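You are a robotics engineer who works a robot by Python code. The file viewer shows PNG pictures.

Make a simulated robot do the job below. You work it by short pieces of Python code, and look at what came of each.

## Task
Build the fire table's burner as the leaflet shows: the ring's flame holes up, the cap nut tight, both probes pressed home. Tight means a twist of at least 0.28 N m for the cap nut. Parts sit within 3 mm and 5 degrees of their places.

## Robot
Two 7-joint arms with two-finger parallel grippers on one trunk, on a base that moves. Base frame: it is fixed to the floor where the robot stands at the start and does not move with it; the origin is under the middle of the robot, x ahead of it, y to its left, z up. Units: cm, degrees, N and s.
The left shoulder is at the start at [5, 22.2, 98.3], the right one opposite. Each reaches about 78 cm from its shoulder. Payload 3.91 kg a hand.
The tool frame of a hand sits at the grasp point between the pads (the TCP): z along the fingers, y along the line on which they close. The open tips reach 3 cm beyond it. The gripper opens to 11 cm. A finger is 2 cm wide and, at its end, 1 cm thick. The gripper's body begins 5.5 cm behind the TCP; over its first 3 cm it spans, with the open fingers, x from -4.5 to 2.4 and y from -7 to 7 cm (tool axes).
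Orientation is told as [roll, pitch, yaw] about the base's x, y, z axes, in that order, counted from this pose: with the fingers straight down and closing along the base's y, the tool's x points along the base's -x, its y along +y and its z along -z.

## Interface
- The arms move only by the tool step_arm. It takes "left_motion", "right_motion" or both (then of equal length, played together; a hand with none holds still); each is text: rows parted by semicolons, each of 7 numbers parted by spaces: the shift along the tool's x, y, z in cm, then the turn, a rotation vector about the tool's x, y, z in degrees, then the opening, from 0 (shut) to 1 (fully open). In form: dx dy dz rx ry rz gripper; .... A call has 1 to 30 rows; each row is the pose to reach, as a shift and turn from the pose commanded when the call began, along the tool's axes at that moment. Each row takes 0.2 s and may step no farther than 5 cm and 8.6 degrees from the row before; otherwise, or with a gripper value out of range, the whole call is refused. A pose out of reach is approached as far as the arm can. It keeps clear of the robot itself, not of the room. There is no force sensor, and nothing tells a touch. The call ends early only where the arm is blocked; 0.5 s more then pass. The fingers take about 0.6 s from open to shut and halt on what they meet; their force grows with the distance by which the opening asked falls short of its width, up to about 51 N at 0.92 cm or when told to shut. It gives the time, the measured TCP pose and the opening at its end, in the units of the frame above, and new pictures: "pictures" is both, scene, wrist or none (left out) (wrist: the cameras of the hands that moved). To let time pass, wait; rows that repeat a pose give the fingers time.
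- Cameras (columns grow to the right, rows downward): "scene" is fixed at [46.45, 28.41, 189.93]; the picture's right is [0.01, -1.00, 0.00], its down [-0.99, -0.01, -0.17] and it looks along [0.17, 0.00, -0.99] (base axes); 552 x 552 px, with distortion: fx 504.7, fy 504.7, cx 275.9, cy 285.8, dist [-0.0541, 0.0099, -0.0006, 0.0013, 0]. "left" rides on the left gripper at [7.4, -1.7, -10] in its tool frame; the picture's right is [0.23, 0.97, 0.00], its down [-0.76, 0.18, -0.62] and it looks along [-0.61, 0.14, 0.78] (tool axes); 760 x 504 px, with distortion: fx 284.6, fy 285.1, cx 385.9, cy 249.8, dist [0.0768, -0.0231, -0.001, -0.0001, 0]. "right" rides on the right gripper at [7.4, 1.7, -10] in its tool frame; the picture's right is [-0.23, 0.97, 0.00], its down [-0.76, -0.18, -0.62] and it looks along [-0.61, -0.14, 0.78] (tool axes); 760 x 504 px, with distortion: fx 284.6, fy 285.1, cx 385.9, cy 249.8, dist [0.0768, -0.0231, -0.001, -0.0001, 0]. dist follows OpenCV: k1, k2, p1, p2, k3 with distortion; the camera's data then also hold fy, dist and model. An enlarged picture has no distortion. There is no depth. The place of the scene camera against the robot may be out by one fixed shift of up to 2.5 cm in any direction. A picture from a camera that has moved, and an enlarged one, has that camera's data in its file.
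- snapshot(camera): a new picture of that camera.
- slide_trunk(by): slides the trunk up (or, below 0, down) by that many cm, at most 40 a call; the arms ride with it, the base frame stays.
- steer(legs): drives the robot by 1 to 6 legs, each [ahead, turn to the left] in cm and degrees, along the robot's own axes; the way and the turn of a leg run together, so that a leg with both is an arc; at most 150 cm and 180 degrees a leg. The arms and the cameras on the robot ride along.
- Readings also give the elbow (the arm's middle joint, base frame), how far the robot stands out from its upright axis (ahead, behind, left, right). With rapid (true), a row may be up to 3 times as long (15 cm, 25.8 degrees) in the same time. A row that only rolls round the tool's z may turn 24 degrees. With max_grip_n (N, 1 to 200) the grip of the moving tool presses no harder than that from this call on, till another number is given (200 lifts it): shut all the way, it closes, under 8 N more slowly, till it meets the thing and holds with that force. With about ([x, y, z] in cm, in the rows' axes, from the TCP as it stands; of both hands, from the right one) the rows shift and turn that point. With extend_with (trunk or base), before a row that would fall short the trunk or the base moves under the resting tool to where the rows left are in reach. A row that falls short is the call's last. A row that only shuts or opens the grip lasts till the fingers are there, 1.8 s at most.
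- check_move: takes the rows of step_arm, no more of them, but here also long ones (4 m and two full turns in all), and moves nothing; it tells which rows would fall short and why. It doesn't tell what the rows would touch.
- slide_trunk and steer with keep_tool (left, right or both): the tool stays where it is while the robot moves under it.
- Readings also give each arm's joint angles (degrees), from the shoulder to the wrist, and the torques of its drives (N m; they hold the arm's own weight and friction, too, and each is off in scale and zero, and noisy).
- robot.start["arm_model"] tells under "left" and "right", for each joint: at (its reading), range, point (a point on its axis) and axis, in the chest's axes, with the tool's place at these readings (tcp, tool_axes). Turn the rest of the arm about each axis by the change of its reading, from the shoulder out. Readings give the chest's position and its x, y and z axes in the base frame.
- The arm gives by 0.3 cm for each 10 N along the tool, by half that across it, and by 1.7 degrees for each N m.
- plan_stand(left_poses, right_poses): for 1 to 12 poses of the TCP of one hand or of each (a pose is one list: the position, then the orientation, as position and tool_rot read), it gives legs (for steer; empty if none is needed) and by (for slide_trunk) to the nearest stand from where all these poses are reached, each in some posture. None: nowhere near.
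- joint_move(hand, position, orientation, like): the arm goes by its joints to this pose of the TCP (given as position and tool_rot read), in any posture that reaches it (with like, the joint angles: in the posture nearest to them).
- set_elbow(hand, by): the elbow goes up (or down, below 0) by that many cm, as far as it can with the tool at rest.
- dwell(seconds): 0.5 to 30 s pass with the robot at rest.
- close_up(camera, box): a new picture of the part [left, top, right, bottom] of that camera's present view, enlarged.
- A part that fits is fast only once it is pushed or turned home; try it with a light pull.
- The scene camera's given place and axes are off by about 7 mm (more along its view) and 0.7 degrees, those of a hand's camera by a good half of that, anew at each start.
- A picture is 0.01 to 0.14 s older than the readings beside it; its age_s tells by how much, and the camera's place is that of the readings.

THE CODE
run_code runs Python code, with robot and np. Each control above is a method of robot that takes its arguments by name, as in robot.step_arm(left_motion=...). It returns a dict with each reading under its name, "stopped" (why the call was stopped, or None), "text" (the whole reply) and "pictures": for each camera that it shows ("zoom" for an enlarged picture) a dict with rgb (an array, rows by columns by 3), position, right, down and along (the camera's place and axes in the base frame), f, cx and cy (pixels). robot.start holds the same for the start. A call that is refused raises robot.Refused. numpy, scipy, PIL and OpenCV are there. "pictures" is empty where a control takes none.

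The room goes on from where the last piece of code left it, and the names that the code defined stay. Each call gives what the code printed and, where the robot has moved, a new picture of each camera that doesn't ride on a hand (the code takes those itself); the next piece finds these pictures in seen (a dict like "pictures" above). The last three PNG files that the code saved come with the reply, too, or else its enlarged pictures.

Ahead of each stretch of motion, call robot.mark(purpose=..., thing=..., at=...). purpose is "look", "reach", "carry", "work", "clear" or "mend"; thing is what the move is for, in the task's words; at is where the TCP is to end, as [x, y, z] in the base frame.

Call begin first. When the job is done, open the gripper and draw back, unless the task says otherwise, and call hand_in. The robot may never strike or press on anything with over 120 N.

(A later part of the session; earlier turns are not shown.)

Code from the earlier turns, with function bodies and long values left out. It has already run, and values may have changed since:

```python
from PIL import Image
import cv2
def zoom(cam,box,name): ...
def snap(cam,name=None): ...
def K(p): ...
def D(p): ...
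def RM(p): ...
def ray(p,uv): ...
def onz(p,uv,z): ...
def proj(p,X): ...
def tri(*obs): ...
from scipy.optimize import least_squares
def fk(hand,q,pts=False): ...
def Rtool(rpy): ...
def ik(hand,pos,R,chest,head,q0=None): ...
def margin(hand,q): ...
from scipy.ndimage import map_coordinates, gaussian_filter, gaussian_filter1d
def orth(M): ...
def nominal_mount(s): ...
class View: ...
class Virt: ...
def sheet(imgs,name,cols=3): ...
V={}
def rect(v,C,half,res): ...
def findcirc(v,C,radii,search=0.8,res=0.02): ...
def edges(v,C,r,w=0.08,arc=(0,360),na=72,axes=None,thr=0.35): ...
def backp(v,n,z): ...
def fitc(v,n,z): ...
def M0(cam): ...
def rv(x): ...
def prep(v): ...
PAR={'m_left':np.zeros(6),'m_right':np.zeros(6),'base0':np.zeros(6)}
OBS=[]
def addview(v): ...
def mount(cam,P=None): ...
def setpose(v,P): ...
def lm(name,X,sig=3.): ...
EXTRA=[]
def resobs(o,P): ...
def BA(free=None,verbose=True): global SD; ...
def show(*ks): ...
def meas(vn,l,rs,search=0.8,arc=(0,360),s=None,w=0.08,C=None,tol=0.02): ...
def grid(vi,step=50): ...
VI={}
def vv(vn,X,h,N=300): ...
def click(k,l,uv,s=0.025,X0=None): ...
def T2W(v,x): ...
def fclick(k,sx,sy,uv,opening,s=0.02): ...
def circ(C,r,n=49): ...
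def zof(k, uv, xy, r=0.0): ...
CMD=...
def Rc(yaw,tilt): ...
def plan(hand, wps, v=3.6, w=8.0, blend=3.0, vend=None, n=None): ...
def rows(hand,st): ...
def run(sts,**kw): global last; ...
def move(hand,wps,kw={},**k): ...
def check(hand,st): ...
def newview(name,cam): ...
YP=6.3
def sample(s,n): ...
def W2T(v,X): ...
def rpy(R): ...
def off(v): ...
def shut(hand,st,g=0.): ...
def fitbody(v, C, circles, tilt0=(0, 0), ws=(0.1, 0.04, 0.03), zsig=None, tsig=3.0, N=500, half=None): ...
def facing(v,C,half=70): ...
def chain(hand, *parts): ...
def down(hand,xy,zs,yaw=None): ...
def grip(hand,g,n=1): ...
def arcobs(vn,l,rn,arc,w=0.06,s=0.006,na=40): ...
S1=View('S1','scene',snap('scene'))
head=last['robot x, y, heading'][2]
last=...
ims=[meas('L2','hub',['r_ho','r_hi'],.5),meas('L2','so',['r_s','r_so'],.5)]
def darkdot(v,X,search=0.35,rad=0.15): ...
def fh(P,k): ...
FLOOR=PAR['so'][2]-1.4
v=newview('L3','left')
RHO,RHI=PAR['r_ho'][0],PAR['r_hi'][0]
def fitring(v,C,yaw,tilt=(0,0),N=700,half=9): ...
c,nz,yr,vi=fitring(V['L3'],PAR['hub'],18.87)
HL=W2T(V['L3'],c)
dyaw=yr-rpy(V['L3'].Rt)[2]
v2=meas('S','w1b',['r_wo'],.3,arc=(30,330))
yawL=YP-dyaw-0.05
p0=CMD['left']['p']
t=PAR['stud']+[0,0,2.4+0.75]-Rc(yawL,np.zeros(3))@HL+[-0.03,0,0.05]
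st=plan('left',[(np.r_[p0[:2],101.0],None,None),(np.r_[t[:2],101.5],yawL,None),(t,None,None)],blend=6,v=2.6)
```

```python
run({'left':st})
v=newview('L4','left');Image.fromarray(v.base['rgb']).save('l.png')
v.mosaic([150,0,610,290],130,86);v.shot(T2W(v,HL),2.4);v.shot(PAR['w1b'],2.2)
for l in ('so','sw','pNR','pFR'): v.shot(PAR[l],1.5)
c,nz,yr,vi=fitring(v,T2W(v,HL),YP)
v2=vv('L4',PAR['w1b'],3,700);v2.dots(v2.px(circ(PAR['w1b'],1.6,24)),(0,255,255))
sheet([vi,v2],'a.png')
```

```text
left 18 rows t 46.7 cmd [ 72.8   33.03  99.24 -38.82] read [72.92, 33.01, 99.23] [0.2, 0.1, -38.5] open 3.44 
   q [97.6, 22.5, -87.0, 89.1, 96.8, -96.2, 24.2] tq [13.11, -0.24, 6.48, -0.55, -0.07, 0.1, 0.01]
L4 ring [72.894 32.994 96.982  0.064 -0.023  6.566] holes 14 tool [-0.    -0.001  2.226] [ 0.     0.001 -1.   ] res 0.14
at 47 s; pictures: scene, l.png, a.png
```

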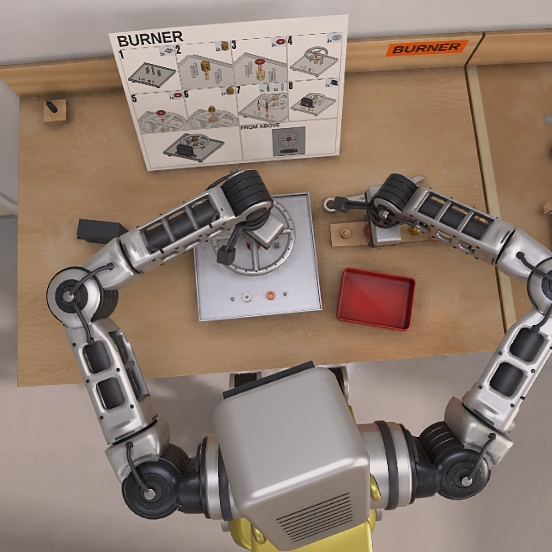

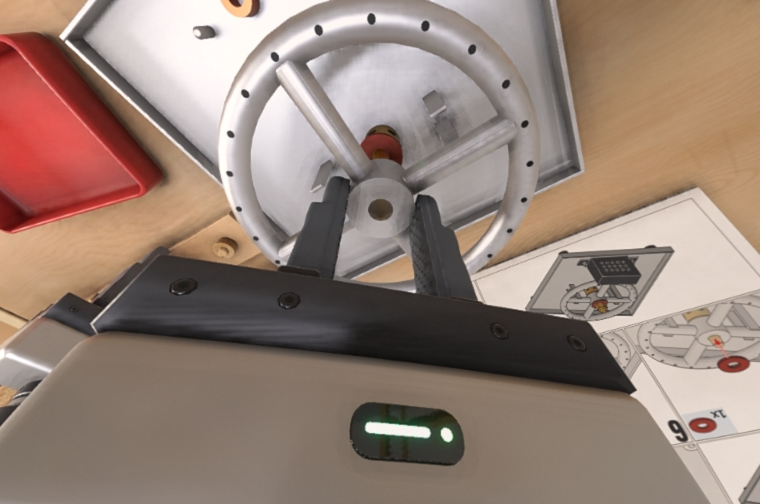

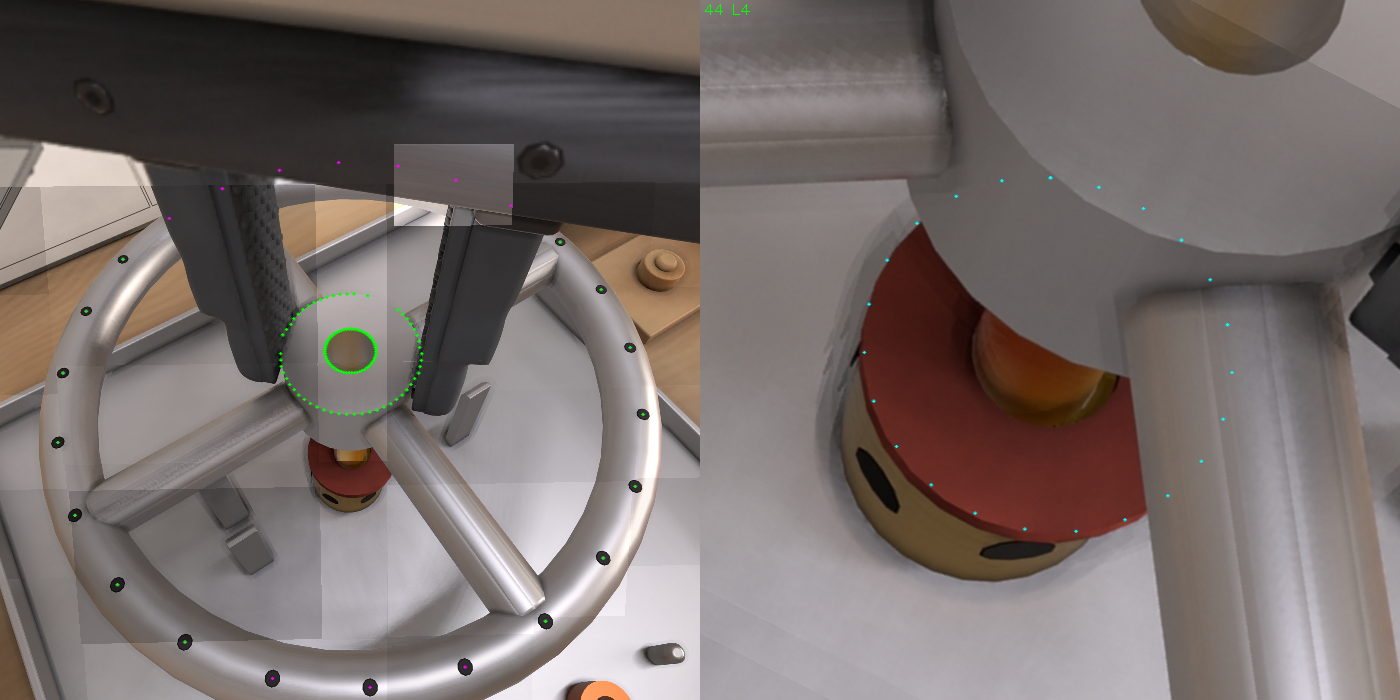

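```python
v=V['L4'];v.shot(PAR['pFL'],1.5)
n1=arcobs('L4','w1b','r_wo',(60,200),w=0.09);n2=arcobs('L4','so','r_s',(-110,20),w=0.2)
BA({'v_L4'});n1=arcobs('L4','w1b','r_wo',(60,200),w=0.05);n2=arcobs('L4','so','r_s',(-110,20),w=0.05);BA({'v_L4'})
a=vv('L4',PAR['w1b'],2,400);a.dots(a.fromn(n1));b=vv('L4',PAR['so'],1.5,400);b.dots(b.fromn(n2));ims=[a,b]
for l in('pNR','pFL'):
    vi=vv('L4',PAR[l],1.0,400);vi.dots(vi.px(PAR[l]));ims.append(vi)
c,nz,yr,vi=fitring(v,T2W(v,HL),YP);print(c-2.4*nz-PAR['stud'],off(v))
S2=View('S2','scene',snap('scene'));S2.R,S2.p=V['S'].R,V['S'].p;S2.shot(c,8)
Q=[]
for k in range(24):
    a_=np.radians(yr+15*k);X=c+[7.51*np.cos(a_),7.51*np.sin(a_),-0.5];n=darkdot(S2,X)
    if n is not None: Q.append(backp(S2,n[None],X[2])[0]-X)
print('scene check',len(Q),np.median(Q,axis=0))
sheet(ims,'a.png',4)
```

```text
L4 w1b shift [-0.027  0.017] 26
L4 so shift [-0.007  0.013] 34
cost 3.8 n 2 bad []
L4 w1b shift [-0.001  0.001] 29
L4 so shift [ 0.    -0.001] 38
cost 4.2 n 2 bad []
L4 ring [72.909 32.978 97.014  0.074 -0.031  6.504] holes 14 tool [-0.001 -0.001  2.226] [ 0.     0.001 -1.   ] res 0.13
[ 0.084 -0.056  0.8  ] [-0.11   0.061  0.   ]
scene check 16 [0.007 0.01  0.   ]
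at 47 s; pictures: a.png
```

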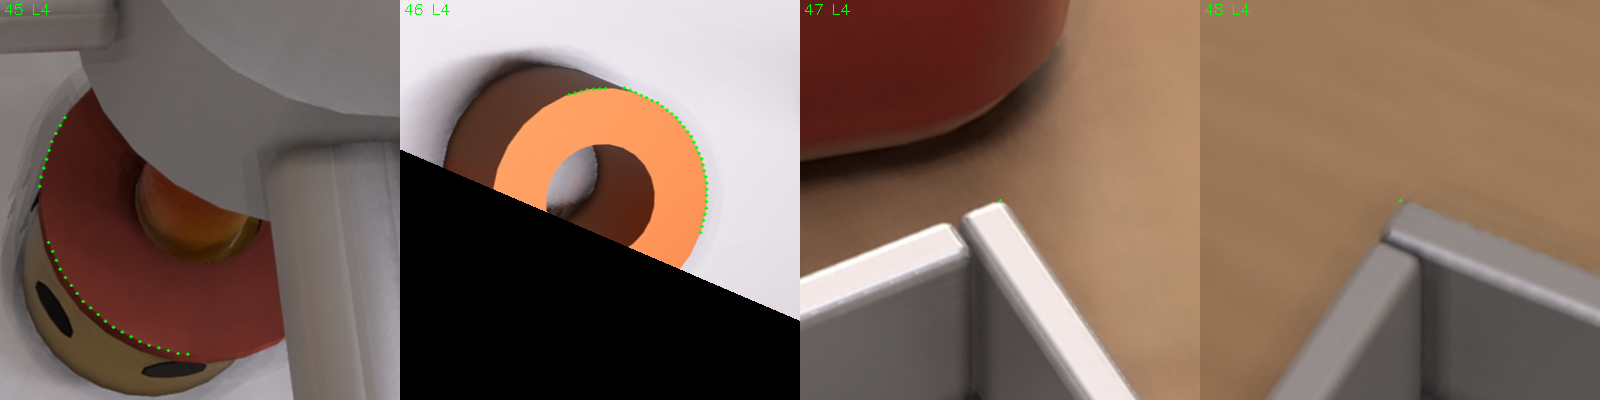

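```python
d=PAR['stud']-(c-2.4*nz);p0=CMD['left']['p'];xy=p0[:2]+d[:2];z0=p0[2]+d[2]
run({'left':down('left',xy,z0+np.array([0.6,0.35,0.1,-0.2,-0.55,-0.9]),yaw=CMD['left']['yaw']-0.15)})
def ringcheck(name):
    v=newview(name,'left');v.mosaic([200,0,560,200],130,86);v.shot(T2W(v,HL),2.4)
    c,nz,yr,vi=fitring(v,T2W(v,HL),YP)
    S2=View('S2','scene',snap('scene'));S2.R,S2.p=V['S'].R,V['S'].p;S2.shot(c,8);Q=[]
    for k in range(24):
        a_=np.radians(yr+15*k);X=c+[7.51*np.cos(a_),7.51*np.sin(a_),-0.5];n=darkdot(S2,X)
        if n is not None: Q.append(backp(S2,n[None],X[2])[0]-X)
    print('scene check',len(Q),np.median(Q,axis=0),'hub foot - stud top',c-2.4*nz+np.median(Q,axis=0)-PAR['stud'])
    sheet([vi,S2.virt(c,9,700)],'a.png');return c+np.median(Q,axis=0),nz,yr
c,nz,yr=ringcheck('L5')
```

```text
left 6 rows t 48.1 cmd [ 72.71  33.09  97.54 -38.97] read [72.74, 33.02, 97.53] [0.2, -0.1, -39.0] open 3.44 
   q [95.9, 23.1, -87.7, 90.3, 95.3, -94.7, 24.1] tq [13.48, 0.56, 7.05, -0.11, -0.04, 0.1, 0.01]
L5 ring [72.734 33.114 95.265 -0.024 -0.014  6.009] holes 14 tool [ 0.001 -0.003  2.227] [-0.     0.003 -1.   ] res 0.16
scene check 16 [ 0.055 -0.023  0.   ] hub foot - stud top [-0.036  0.053 -0.95 ]
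at 48 s; pictures: scene, a.png
```

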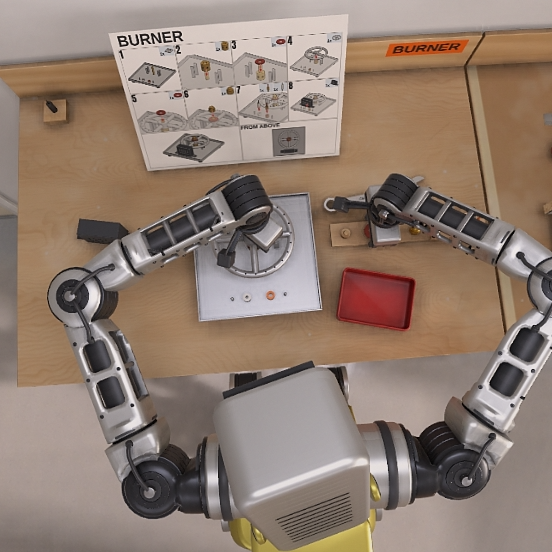

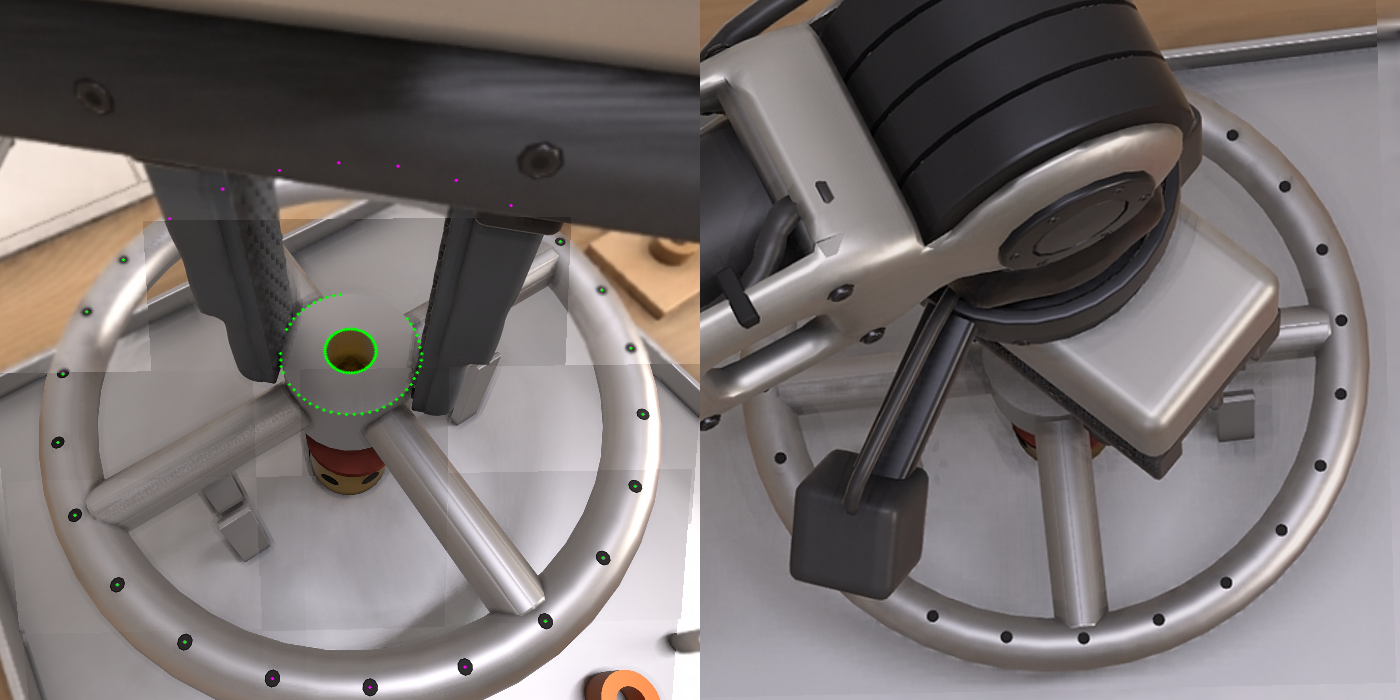

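```python
p0=CMD['left']['p'];xy=p0[:2]+[0.02,-0.03]
run({'left':down('left',xy,p0[2]-np.array([0.4,1.0,1.6,2.15,2.5,2.68,2.68]),yaw=CMD['left']['yaw']+0.12)})
c,nz,yr=ringcheck('L6');print(c,PAR['w1b'][2]+2.4)
```

```text
left 7 rows t 49.6 cmd [ 72.73  33.06  94.86 -38.85] read [72.73, 33.1, 94.72] [0.3, 0.0, -39.0] open 3.44 
   q [92.7, 23.2, -89.5, 90.8, 92.3, -91.6, 24.3] tq [13.72, 0.03, 6.81, -0.35, 0.0, 0.09, -0.07]
L6 ring [72.78  33.077 92.619  0.052 -0.02   5.993] holes 14 tool [ 0.001 -0.002  2.228] [-0.     0.003 -1.   ] res 0.21
scene check 17 [ 0.075 -0.034  0.   ] hub foot - stud top [ 0.031  0.009 -3.595]
[72.855 33.044 92.619] 92.61067323633262
at 50 s; pictures: scene, a.png
```

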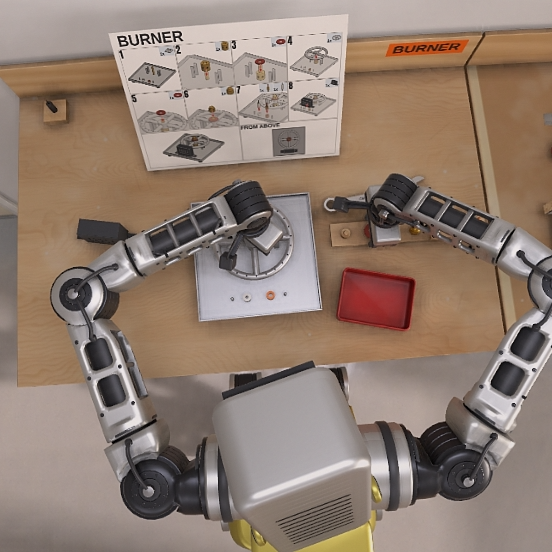

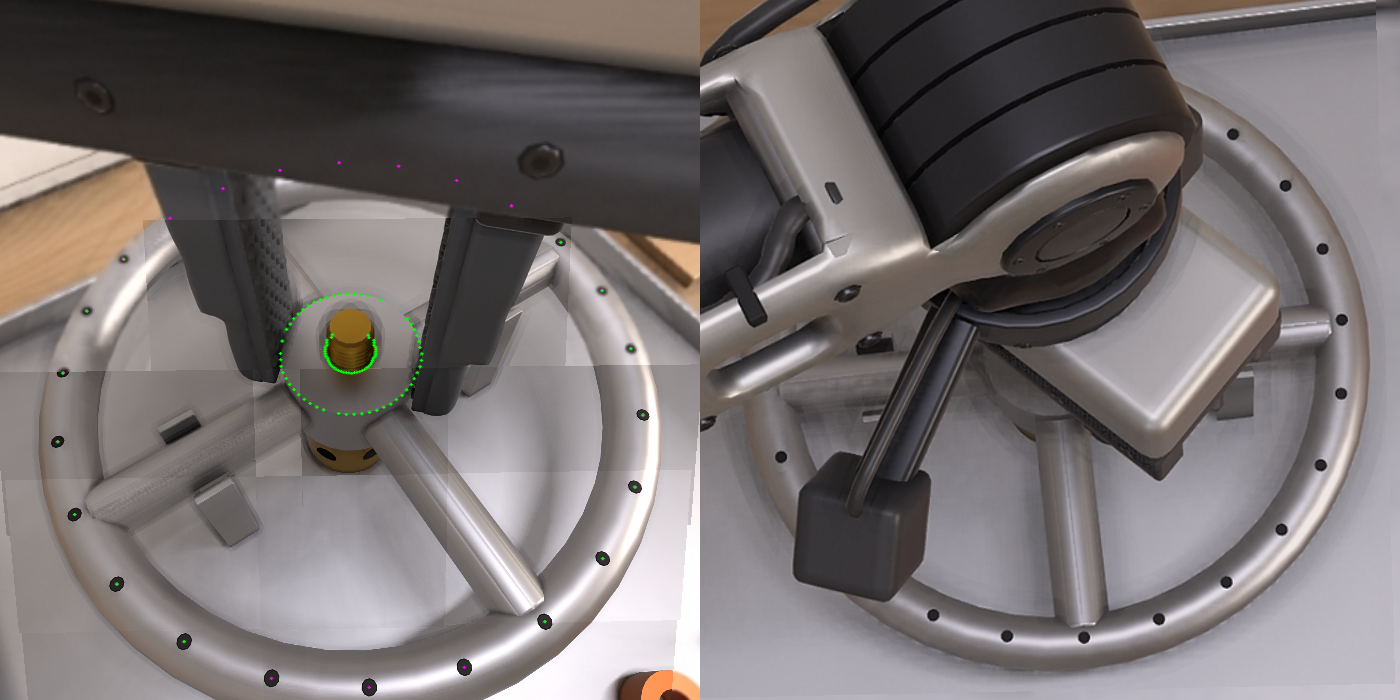

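```python
def predpix(cam,p,yaw,X):
    Rt=Rtool([0,0,yaw]);Rm,pm=mount(cam);R=Rt@Rm;c=(np.atleast_2d(X)-(np.array(p)+Rt@pm))@R;b=V['L1'].base
    return np.round(cv2.projectPoints(c,np.zeros(3),np.zeros(3),K(b),D(b))[0][:,0])
for p,y in [((69,57,101),-27),((70,57,99),-25),((70,55,100),-25),((68,55,99),-22),((72,58,100),-30)]:
    print(p,y,predpix('left',p,y,[PAR['stud'],PAR['stud']+[0,0,2],PAR['sw'],PAR['so'],PAR['so']+[0,0,3]]).tolist())
```

```text
(69, 57, 101) -27 [[110.0, 278.0], [90.0, 296.0], [45.0, 114.0], [-1.0, 137.0], [-43.0, 153.0]]
(70, 57, 99) -25 [[66.0, 279.0], [41.0, 300.0], [-5.0, 92.0], [-54.0, 118.0], [-101.0, 135.0]]
(70, 55, 100) -25 [[102.0, 266.0], [80.0, 285.0], [36.0, 81.0], [-16.0, 107.0], [-63.0, 121.0]]
(68, 55, 99) -22 [[98.0, 284.0], [75.0, 305.0], [40.0, 99.0], [-17.0, 120.0], [-66.0, 136.0]]
(72, 58, 100) -30 [[70.0, 273.0], [46.0, 293.0], [-10.0, 97.0], [-50.0, 127.0], [-95.0, 144.0]]
at 50 s; pictures: none, as the robot has not moved
```

```python
robot.mark(purpose="clear",thing="burner ring",at=[69,56.5,101.5])
run({'left':grip('left',5.0)})
p0=CMD['left']['p']
move('left',[(np.r_[p0[:2],101.5],None,None),([69,56.5,101.5],-28,None)],blend=4.5)
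vl=newview('L7','left');Image.fromarray(vl.base['rgb']).save('l.png')
vl.shot(PAR['stud']-[0,0,3],5)
v=newview('R12','right');v.shot(PAR['w2'],2.);meas('R12','w2',['r_wo','r_wi'],.4);BA({'v_R12'});print(W2T(v,PAR['w2']),off(v))
S3=View('S3','scene',snap('scene'));S3.R,S3.p=V['S'].R,V['S'].p;S3.shot(PAR['stud']-[0,0,1],8.5)
c,nz,yr,vi=fitring(S3 if False else V['L6'],T2W(V['L6'],HL),YP)
sheet([vv('L7',PAR['stud']-[0,0,3],5,700),S3.virt(PAR['stud']-[0,0,1.5],9,700)],'a.png')
```

```text
left 1 rows t 50.2 cmd [ 72.73  33.06  94.86 -38.85] read [72.69, 32.99, 94.86] [0.3, -0.1, -39.0] open 5.04 
   q [92.6, 23.3, -89.5, 91.1, 92.3, -91.6, 24.4] tq [12.81, -0.26, 5.79, -0.12, 0.05, 0.03, -0.07]
left 11 rows t 52.8 cmd [ 69.   56.5 101.5 -28. ] read [69.09, 56.48, 101.58] [0.1, 0.2, -28.0] open 5.04 
   q [97.6, 59.7, -83.6, 100.0, 96.1, -102.2, 8.6] tq [9.57, -1.42, 5.37, -0.44, -0.1, 0.0, -0.02]
R12 w2 [([76.24, 8.42], np.float64(1.596), 71), ([76.24, 8.42], np.float64(0.656), 72)]
cost 2.7 n 2 bad []
[-0.008  0.034  2.516] [ 0.006  0.028 -0.014]
L6 ring [72.78  33.077 92.619  0.052 -0.02   5.993] holes 14 tool [ 0.001 -0.002  2.228] [-0.     0.003 -1.   ] res 0.21
at 53 s; pictures: scene, l.png, a.png
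```

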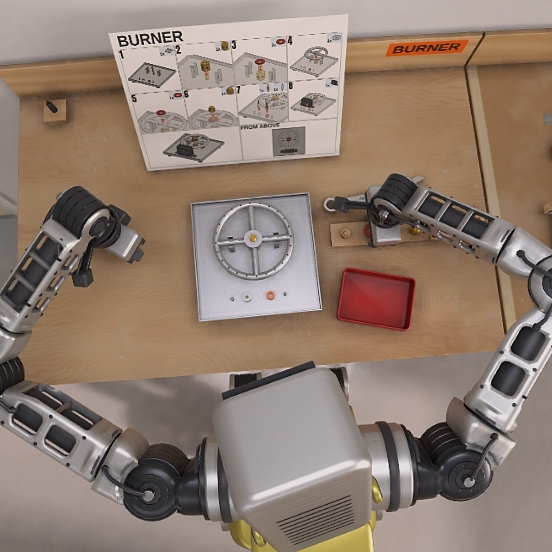

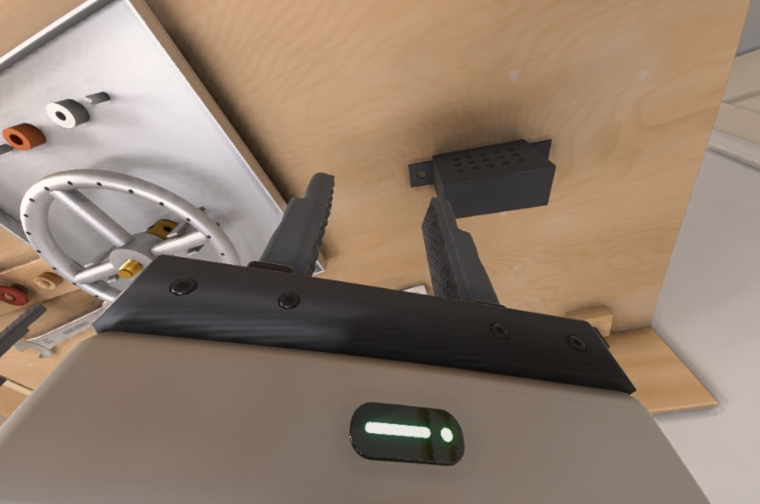

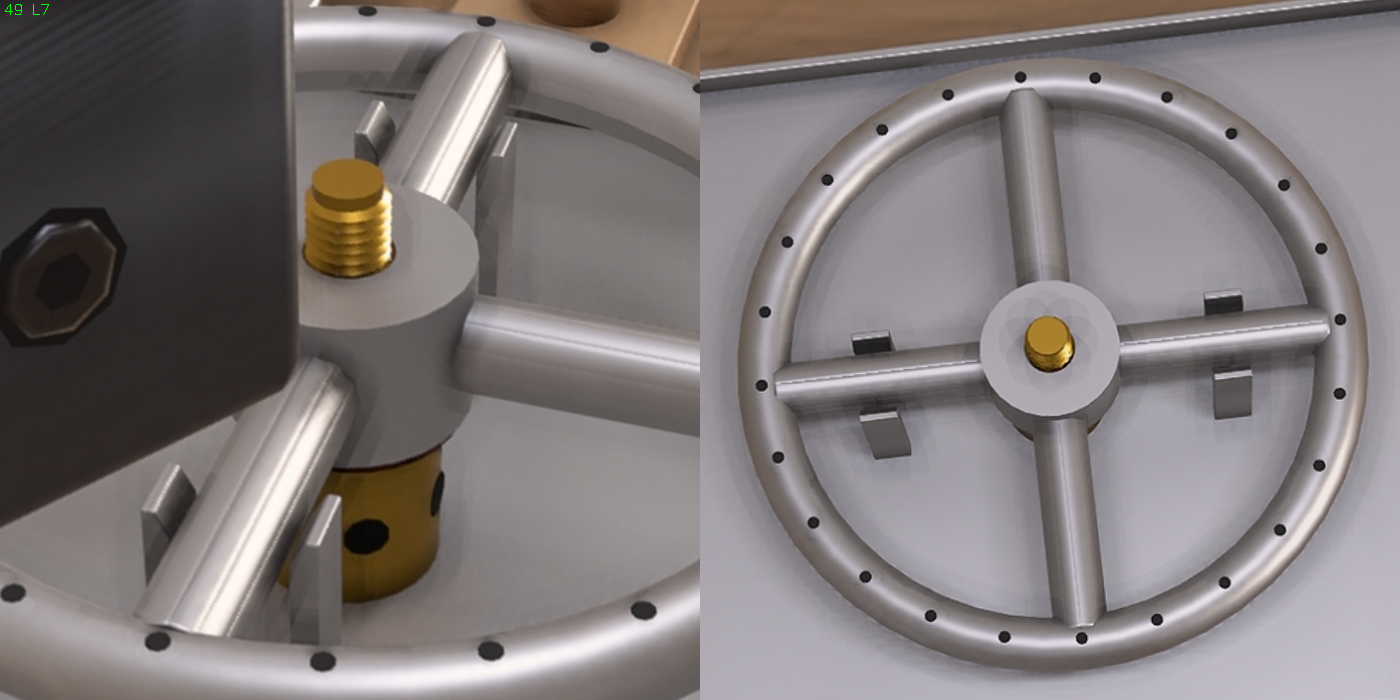

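```python
robot.mark(purpose="reach",thing="second red washer (leaflet step 5)",at=[float(PAR['w2'][0]),float(PAR['w2'][1]),89.62])
run({'right':grip('right',0)},max_grip_n=12)
v=newview('R13','right');v.shot(PAR['w2'],2.2)
RWO,RWI=PAR['r_wo'][0],PAR['r_wi'][0]
c,nz,vi=fitbody(v,T2W(v,[0,0,2.5]),[(0,RWO,(0,360),72),(0,RWI,(0,360),48)],N=600,half=2.6)
HELD=W2T(v,c)
vl=V['L7'];ims=[vi]
for l in('sw','so'): vl.shot(PAR[l],1.4);ims.append(meas('L7',l,['r_s','r_'+l],.4))
vl.shot(PAR['stud'],1.2);ims.append(meas('L7','stud',['r_st'],.4,w=.05));BA({'v_L7'})
sheet(ims,'a.png',4)
```

```text
right 1 rows t 54.4 cmd [ 76.28   8.41  89.62 -83.7 ] read [76.21, 8.46, 89.63] [-0.3, 0.1, -83.6] open 3.1 
   q [110.2, 34.9, -125.2, 94.1, -73.6, 66.5, -41.5] tq [12.1, -0.78, 5.6, -1.49, 0.07, 0.01, 0.0]
R13 centre [76.226  8.409 87.13 ] tilt [-0.295  0.762] tool [-0.019  0.015  2.511] axis in tool [ 0.005  0.01  -1.   ] med res 0.16
L7 sw [([61.65, 34.29], np.float64(0.848), 72), ([61.65, 34.29], np.float64(0.327), 72)]
L7 so [([62.17, 29.52], np.float64(0.848), 71), ([62.17, 29.52], np.float64(0.426), 72)]
L7 stud [([72.84, 33.13], np.float64(0.494), 72)]
cost 2.6 n 5 bad []
at 54 s; pictures: scene
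```

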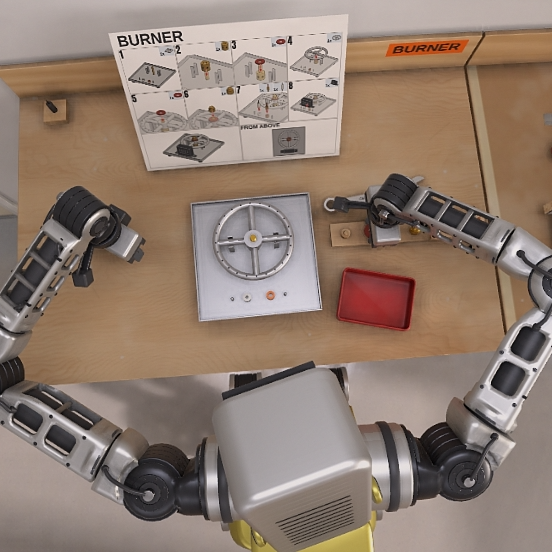

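```python
robot.mark(purpose="carry",thing="second red washer onto the stud",at=[72.83,33.05,95.7])
p0=CMD['right']['p'];Rn=Rc(CMD['right']['yaw'],np.zeros(3))
t=PAR['stud']+[0,0,0.3+0.55]-Rn@HELD+[-0.01,0.02,0.06]
st=plan('right',[(np.r_[p0[:2],99.5],None,None),(np.r_[t[:2],99.5],None,None),(t,None,None)],blend=5,v=3.0)
run({'right':st})
v=newview('R14','right');v.shot(T2W(v,HELD),2.2);ims=[]
for l in ('so','sw'): v.shot(PAR[l],1.5);ims.append(meas('R14',l,['r_s','r_'+l],.4))
BA({'v_R14'});a=facing(v,PAR['stud'],0)[0]+180
arcobs('R14','stud','r_st',(a-60,a+60));BA({'v_R14'})
c,nz,vi=fitbody(v,T2W(v,HELD),[(0,RWO,(0,360),72),(0,RWI,(0,360),48)],N=600,half=2.6,zsig=.03)
vi.dots(vi.px(circ(PAR['stud'],.496,24)),(0,255,255))
d=PAR['stud']-(c-.3*nz);print(d,off(v))
vl=V['L7'];vl.tiles=[];vl.base=snap('left');vl.shot(PAR['stud'],3)
sheet([vi,vv('L7',PAR['stud'],3,600)]+ims,'a.png',2)
```

```text
right 14 rows t 57.6 cmd [ 72.8   33.07  97.24 -83.7 ] read [72.73, 33.04, 97.34] [-0.3, 0.1, -83.6] open 3.11 
   q [111.9, -3.3, -113.0, 70.4, -60.2, 76.4, -26.5] tq [12.54, 3.07, 4.88, -2.39, -0.01, -0.08, 0.04]
R14 so [([62.19, 29.39], np.float64(0.847), 70), ([62.19, 29.39], np.float64(0.427), 72)]
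R14 sw [([61.67, 34.16], np.float64(0.848), 72), ([61.67, 34.16], np.float64(0.328), 72)]
cost 1.6 n 4 bad []
R14 stud shift [-0.003 -0.005] 39
cost 2.2 n 5 bad []
R14 centre [72.808 33.034 94.764] tilt [-0.348  0.693] tool [-0.019  0.012  2.511] axis in tool [ 0.006  0.009 -1.   ] med res 0.23
[ 0.021  0.004 -0.65 ] [-0.005  0.024 -0.039]
at 58 s; pictures: scene, a.png
```

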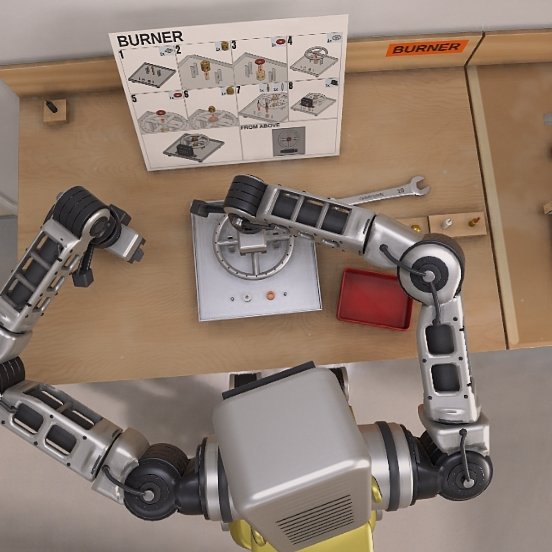

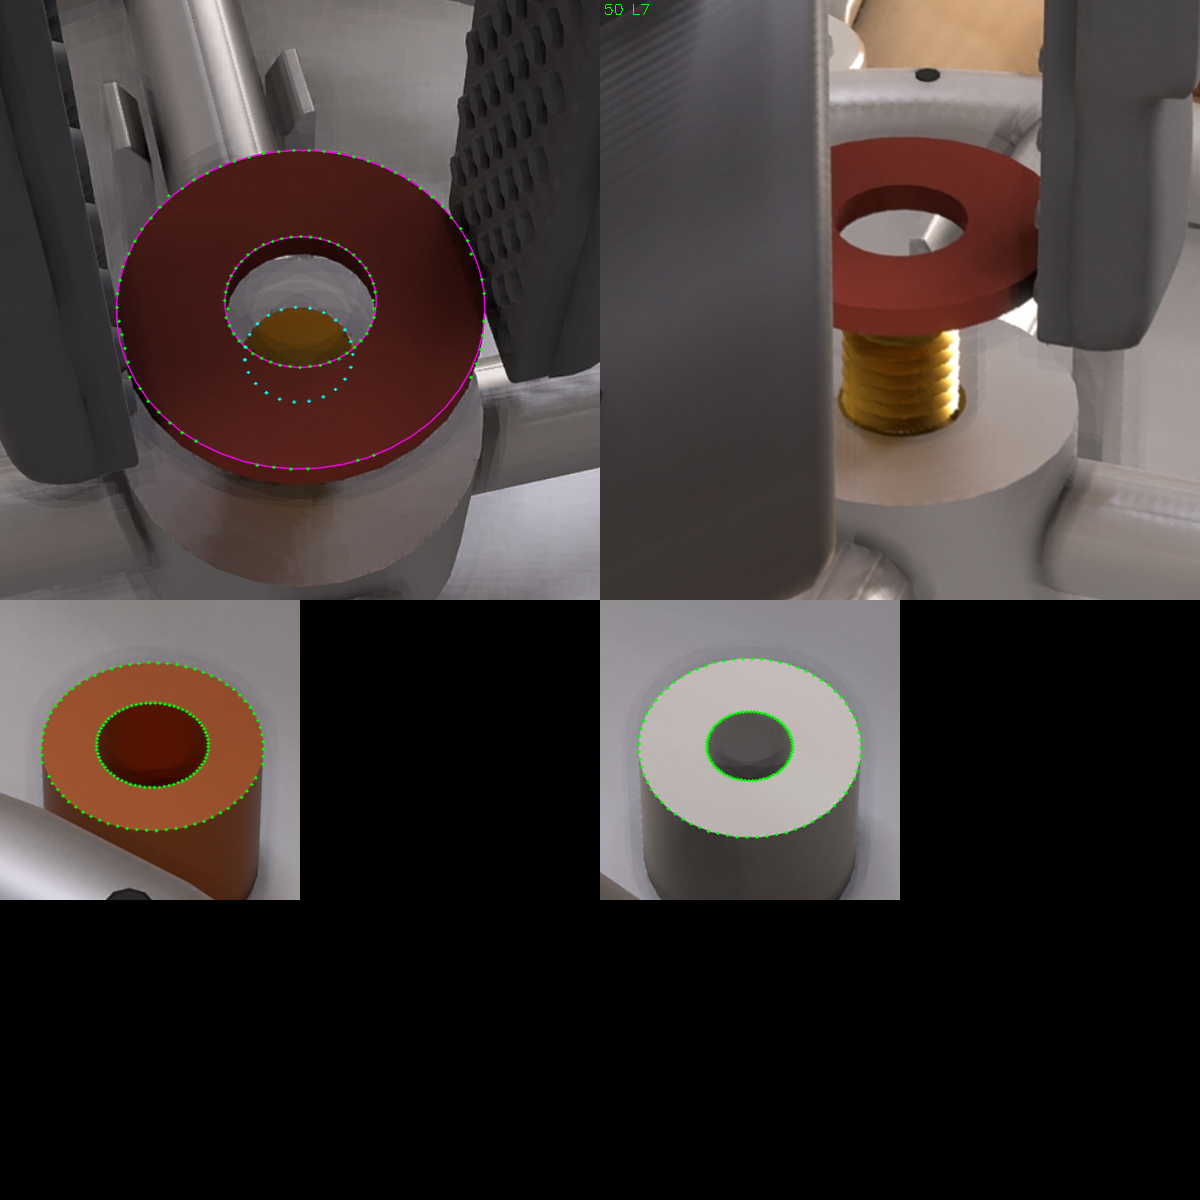

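```python
p0=CMD['right']['p'];xy=p0[:2]+d[:2]
run({'right':down('right',xy,p0[2]-np.array([0.3,0.65,1.0,1.35,1.6,1.6]))})
def refresh(vn):
    v=V[vn];v.tiles=[];v.base=snap(v.cam);return v
vl=refresh('L7');vl.shot(PAR['stud'],3);a=vv('L7',PAR['stud']-[0,0,.5],2.5,600)
S4=View('S4','scene',snap('scene'));S4.R,S4.p=V['S'].R,V['S'].p
NUT0=np.array([76.5,-0.5,86.8])
sheet([a]+[vv(k,NUT0,2,600) for k in('R1','R2','R3')],'a.png',2)
```

```text
right 6 rows t 58.8 cmd [ 72.82  33.08  95.64 -83.7 ] read [72.72, 33.03, 95.52] [-0.3, 0.1, -83.6] open 3.11 
   q [110.4, -3.4, -113.9, 70.8, -61.4, 74.7, -26.1] tq [12.49, 1.85, 4.91, -2.35, 0.01, -0.08, 0.03]
at 59 s; pictures: scene, a.png
```

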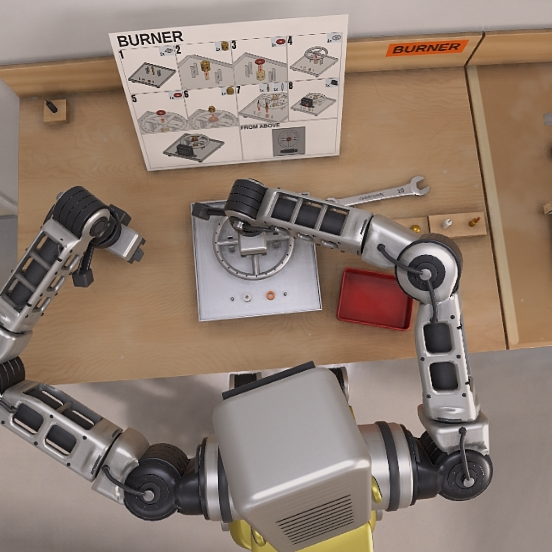

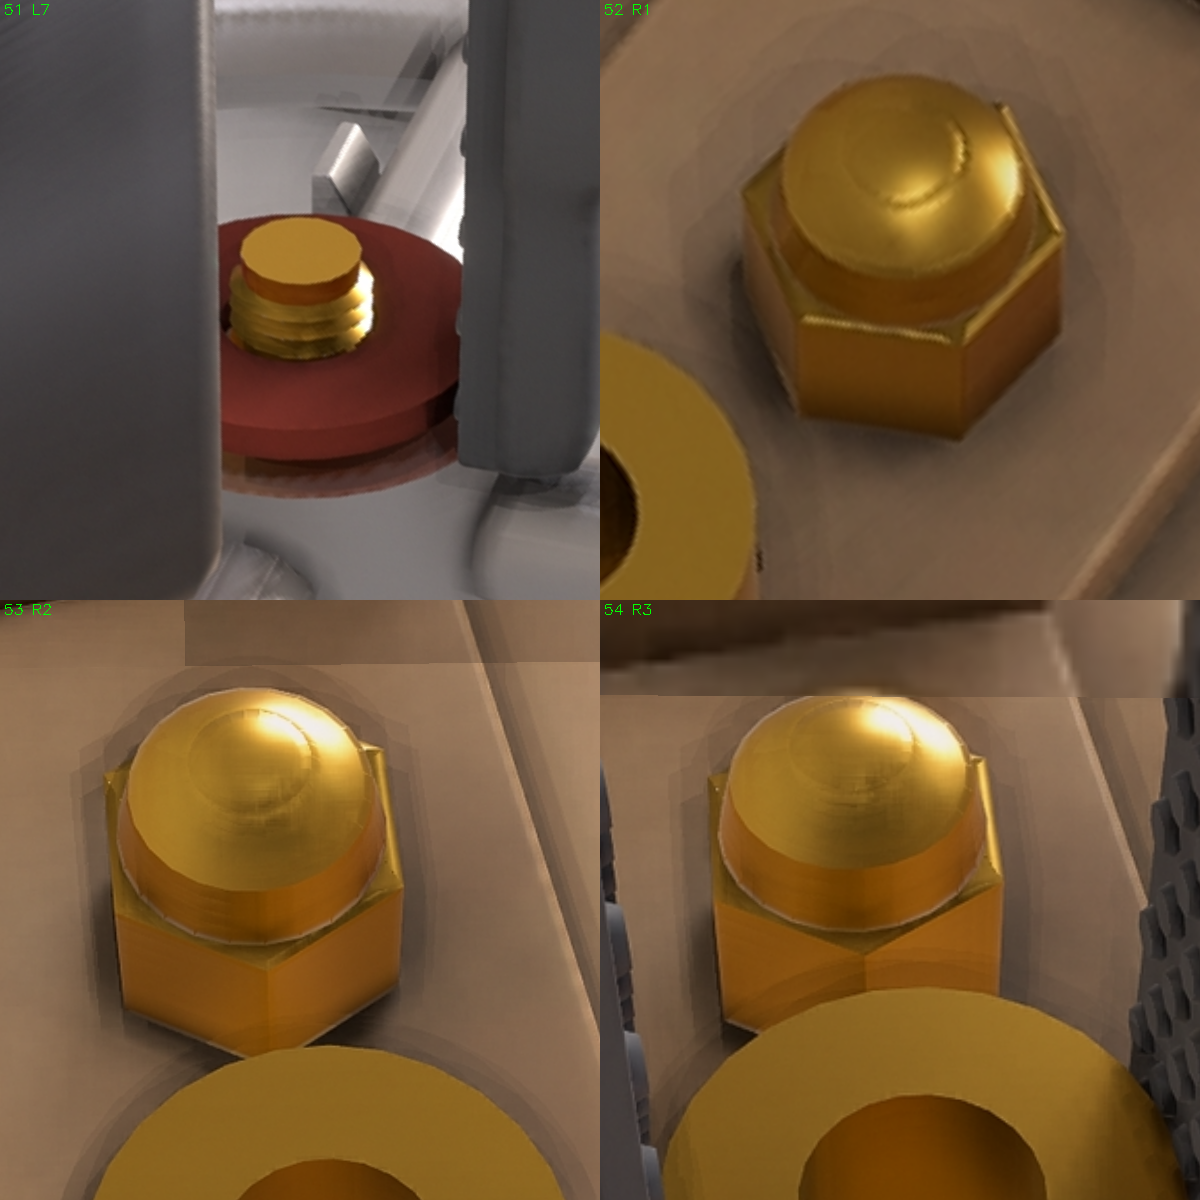

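```python
def hexc(x,top):
    a=np.radians(x[3]+60*np.arange(6));return np.c_[x[0]+x[4]*np.cos(a),x[1]+x[4]*np.sin(a),np.full(6,x[2]+(x[5] if top else 0))]
def fithex(clicks,x0,fix=None):
    def res(x):
        out=[]
        for k,top,uv in clicks:
            vi=VI[k];P=vi.px(hexc(x,top))-np.array(uv)%vi.N;out+=list(P[np.linalg.norm(P,axis=1).argmin()])
        if fix is not None: out+=list((x[4:]-fix)*1000)
        return np.array(out)
    s=least_squares(res,x0);print('hex',s.x,'rms px',np.sqrt(np.mean(s.fun**2)).round(1));return s.x
cl=[(52,1,u) for u in[(742,191),(800,318),(963,343),(1064,237),(1003,103)]]+[(52,0,u) for u in[(802,414),(961,438),(1061,332)]]
cl+=[(53,1,u) for u in[(104,774),(115,912),(269,968),(403,886),(381,745)]]+[(53,0,u) for u in[(124,1007),(398,985)]]
cl+=[(54,1,u) for u in[(707,776),(714,900),(864,953),(1002,880),(984,757)]]+[(54,0,(723,1021))]
NUT=fithex(cl,[76.55,-0.5,85.9,30,1.097,1.2])
for k,uv in [(53,(255,891)),(54,(850,868))]: print('dome ring z',zof(k,uv,NUT,0.8))
for k,uv in [(53,(252,760)),(54,(853,745)),(52,(908,155))]: print('dome top z',zof(k,uv,NUT))
chest=np.array(last['chest position']);qr=np.array(last['right_joint angles'])
for y in (NUT[3]-120,NUT[3]-60,NUT[3]):
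    print(y,ik('right',[NUT[0],NUT[1],89.2],Rtool([0,0,y]),chest,head,qr)[0].round())
for y in (60,50,30,0): print(y,ik('right',[72.8,33,96.5],Rtool([0,0,y]),chest,head,qr+[0,0,0,0,0,0,-110])[0].round())
print('robot.step_arm doc',getattr(robot.step_arm,'__doc__',None))
```

```text
hex [76.78  -0.892 85.849 28.863  1.087  1.288] rms px 1.5
dome ring z 87.6264945107463
dome ring z 87.6384614220217
dome top z 87.93068101107052
dome top z 87.91789180067717
dome top z 87.8755646071233
-91.1374276469155 [ 113.   47. -130.   94.  -75.   67.  -46.]
-31.137427646915494 [ 110.   48. -126.   94.  -77.   70. -106.]
28.862572353084506 [ 108.   49. -122.   94.  -79.   71. -165.]
60 [ 109.   -2. -110.   71.  -65.   78. -169.]
50 [ 110.   -2. -111.   71.  -64.   77. -159.]
30 [ 111.   -3. -113.   71.  -61.   76. -140.]
0 [ 113.   -4. -117.   71.  -57.   74. -111.]
robot.step_arm doc None
at 59 s; pictures: none, as the robot has not moved
```

```python
robot.mark(purpose="clear",thing="second red washer",at=[72.8,33.05,99.5])
run({'right':grip('right',4.2)})
robot.mark(purpose="reach",thing="cap nut (leaflet step 6)",at=[float(NUT[0]),float(NUT[1]),89.1])
p0=CMD['right']['p'];t=np.r_[NUT[:2],NUT[2]+0.27+3.0]+[0.02,0.04,0.0];yn=NUT[3]-60-0.08
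st=plan('right',[(np.r_[p0[:2],99.5],None,None),(np.r_[t[:2],97.5],yn,3.2),(t,None,None)],blend=4,v=3.2)
run({'right':st})
v=newview('R15','right');Image.fromarray(v.base['rgb']).save('r.png')
v.shot(NUT[:3]+[0,0,1],2.);v.mosaic([200,60,580,290],130,86)
a=vv('R15',NUT[:3]+[0,0,1],2,600);a.dots(a.px(hexc(NUT,1)),(0,255,255),2);a.dots(a.px(hexc(NUT,0)),(255,0,255),2)
vl=refresh('L7');vl.shot(PAR['stud'],3);b=vv('L7',PAR['stud']-[0,0,.5],2.5,600)
sheet([a,b],'a.png');print(W2T(v,NUT[:3]),off(v))
```

```text
right 1 rows t 59.4 cmd [ 72.82  33.08  95.64 -83.7 ] read [72.71, 33.03, 95.51] [-0.3, 0.1, -83.6] open 4.22 
   q [110.4, -3.4, -113.9, 70.8, -61.4, 74.7, -26.1] tq [12.58, 2.23, 4.99, -2.6, 0.07, 0.01, 0.0]
right 17 rows t 63.2 cmd [ 76.8   -0.85  89.12 -31.22] read [76.72, -0.85, 89.15] [0.0, 0.1, -31.3] open 3.25 
   q [106.6, 50.0, -120.3, 94.1, -80.1, 72.2, -104.8] tq [10.84, -1.92, 6.13, -0.97, 0.09, 0.01, -0.02]
[-0.07   0.02   3.242] [0.082 0.021 0.028]
at 63 s; pictures: scene, r.png, a.png
```

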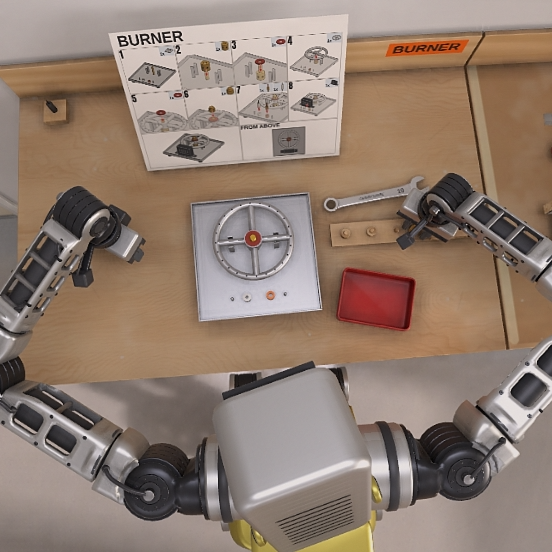

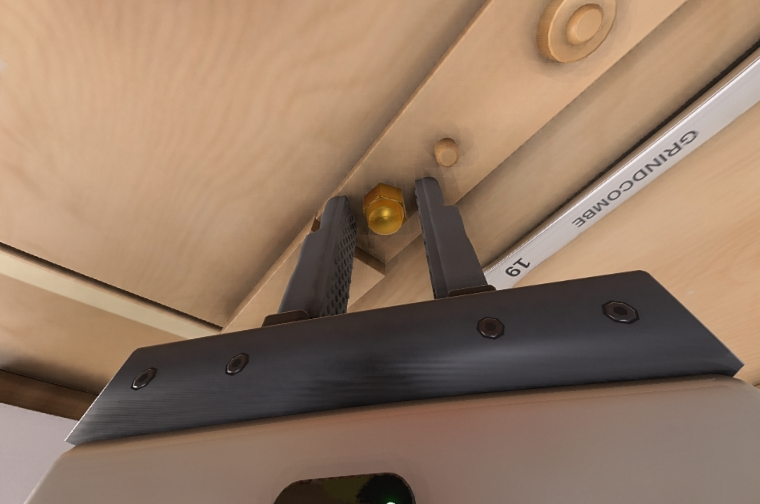

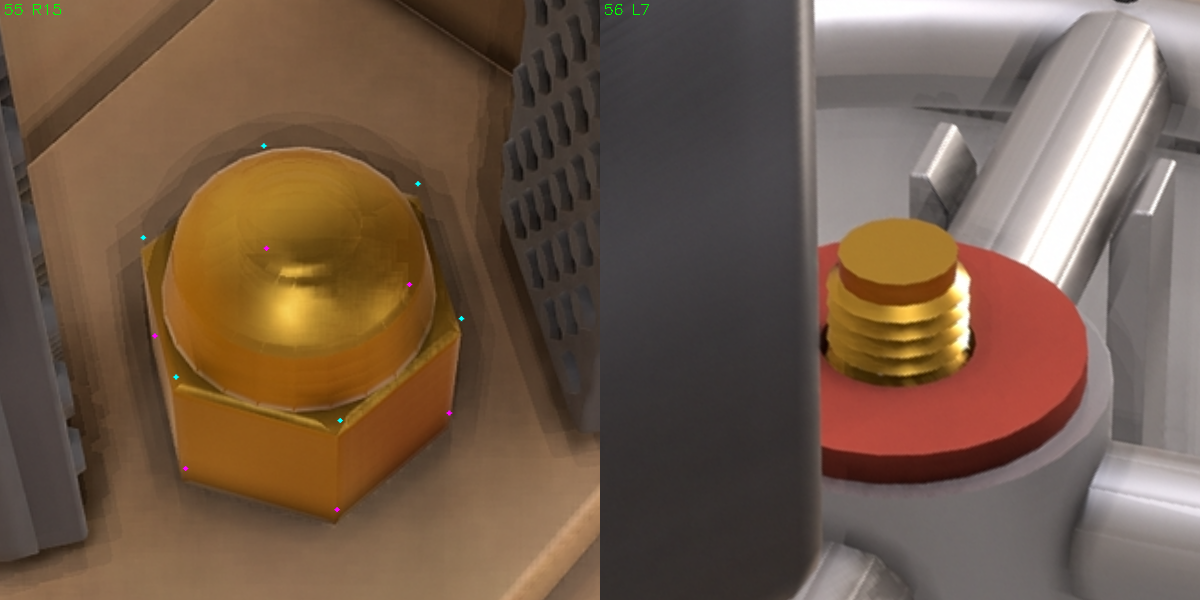

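```python
cl15=[(55,1,u) for u in[(142,251),(176,388),(339,434),(461,331),(418,197)]]+[(55,0,u) for u in[(184,480),(336,522),(449,424)]]
x=fithex(cl15,NUT,NUT[4:]);print(W2T(V['R15'],x[:3]))
for k,top,uv in cl15:
    P=VI[k].px(hexc(x,top))-np.array(uv);i=np.linalg.norm(P,axis=1).argmin();X=hexc(NUT,top)[i]
    OBS.append(dict(k='pt',v='R15',l=f'nut{top}{i}',n=VI[k].n(uv)[0],s=0.025,f=(lambda P,X=X:X)))
v=V['R15'];ims=[]
for l in ('b2N','b2F'):
    vi=vv('R15',PAR[l],1.,400);vi.dots(vi.px(PAR[l]));ims.append(vi)
BA({'v_R15'});print(W2T(v,NUT[:3]),off(v))
for l in ('b2N','b2F'):
    vi=vv('R15',PAR[l],1.,400);vi.dots(vi.px(PAR[l]));ims.append(vi)
sheet(ims,'a.png',4)
```

```text
hex [76.731 -0.842 85.799 28.761  1.088  1.288] rms px 0.7
[-0.003  0.037  3.291]
cost 1.1 n 8 bad []
[-0.     0.039  3.284] [ 0.031  0.073 -0.014]
at 63 s; pictures: a.png
```

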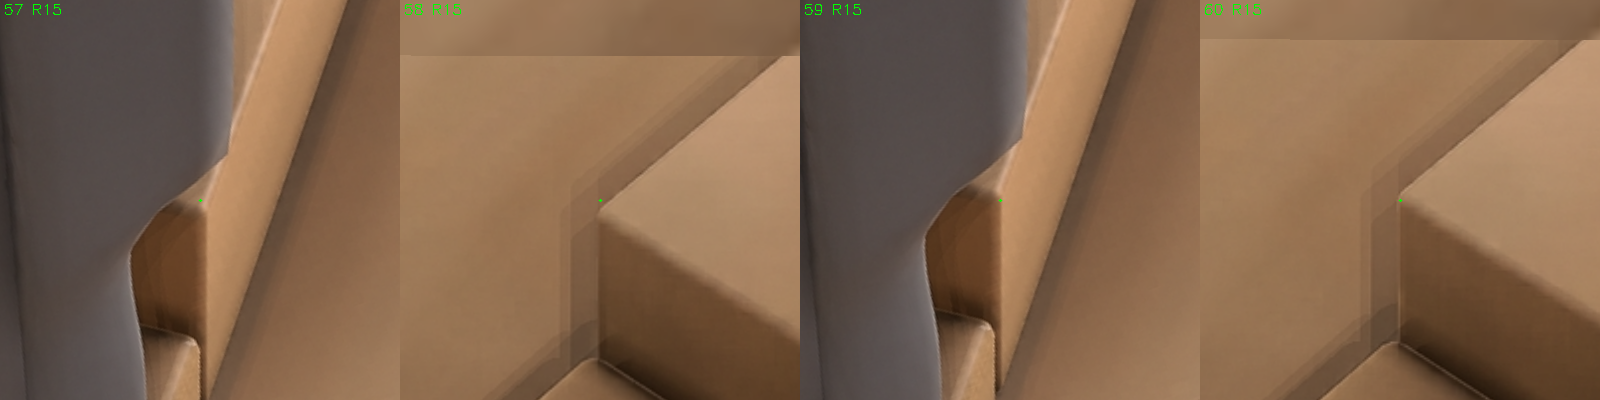

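```python
run({'right':grip('right',0)},max_grip_n=30)
v=newview('R16','right');v.shot(NUT[:3]+[0,0,1],2.);a=vv('R16',T2W(v,[0,0,2.28]),2,600)
robot.mark(purpose="carry",thing="cap nut onto the stud",at=[72.83,33.04,96.8])
p0=CMD['right']['p'];t=PAR['stud']+[0,0,3.28+0.6]+[0.0,0.03,0.0]
st=plan('right',[(np.r_[p0[:2],99.5],CMD['right']['yaw']+10,None),(np.r_[t[:2],100.0],52,None),(t,None,None)],blend=4.5,v=3.2)
check('right',st);sheet([a],'a.png');print(len(st))
```

```text
right 1 rows t 64.4 cmd [ 76.8   -0.85  89.12 -31.22] read [76.58, -0.84, 89.13] [0.0, 0.1, -31.3] open 1.8 
   q [106.7, 50.1, -120.3, 94.3, -80.2, 72.2, -104.6] tq [10.93, -1.68, 5.96, -1.27, 0.08, 0.02, -0.02]
every row is in reach
17
at 64 s; pictures: scene, a.png
```

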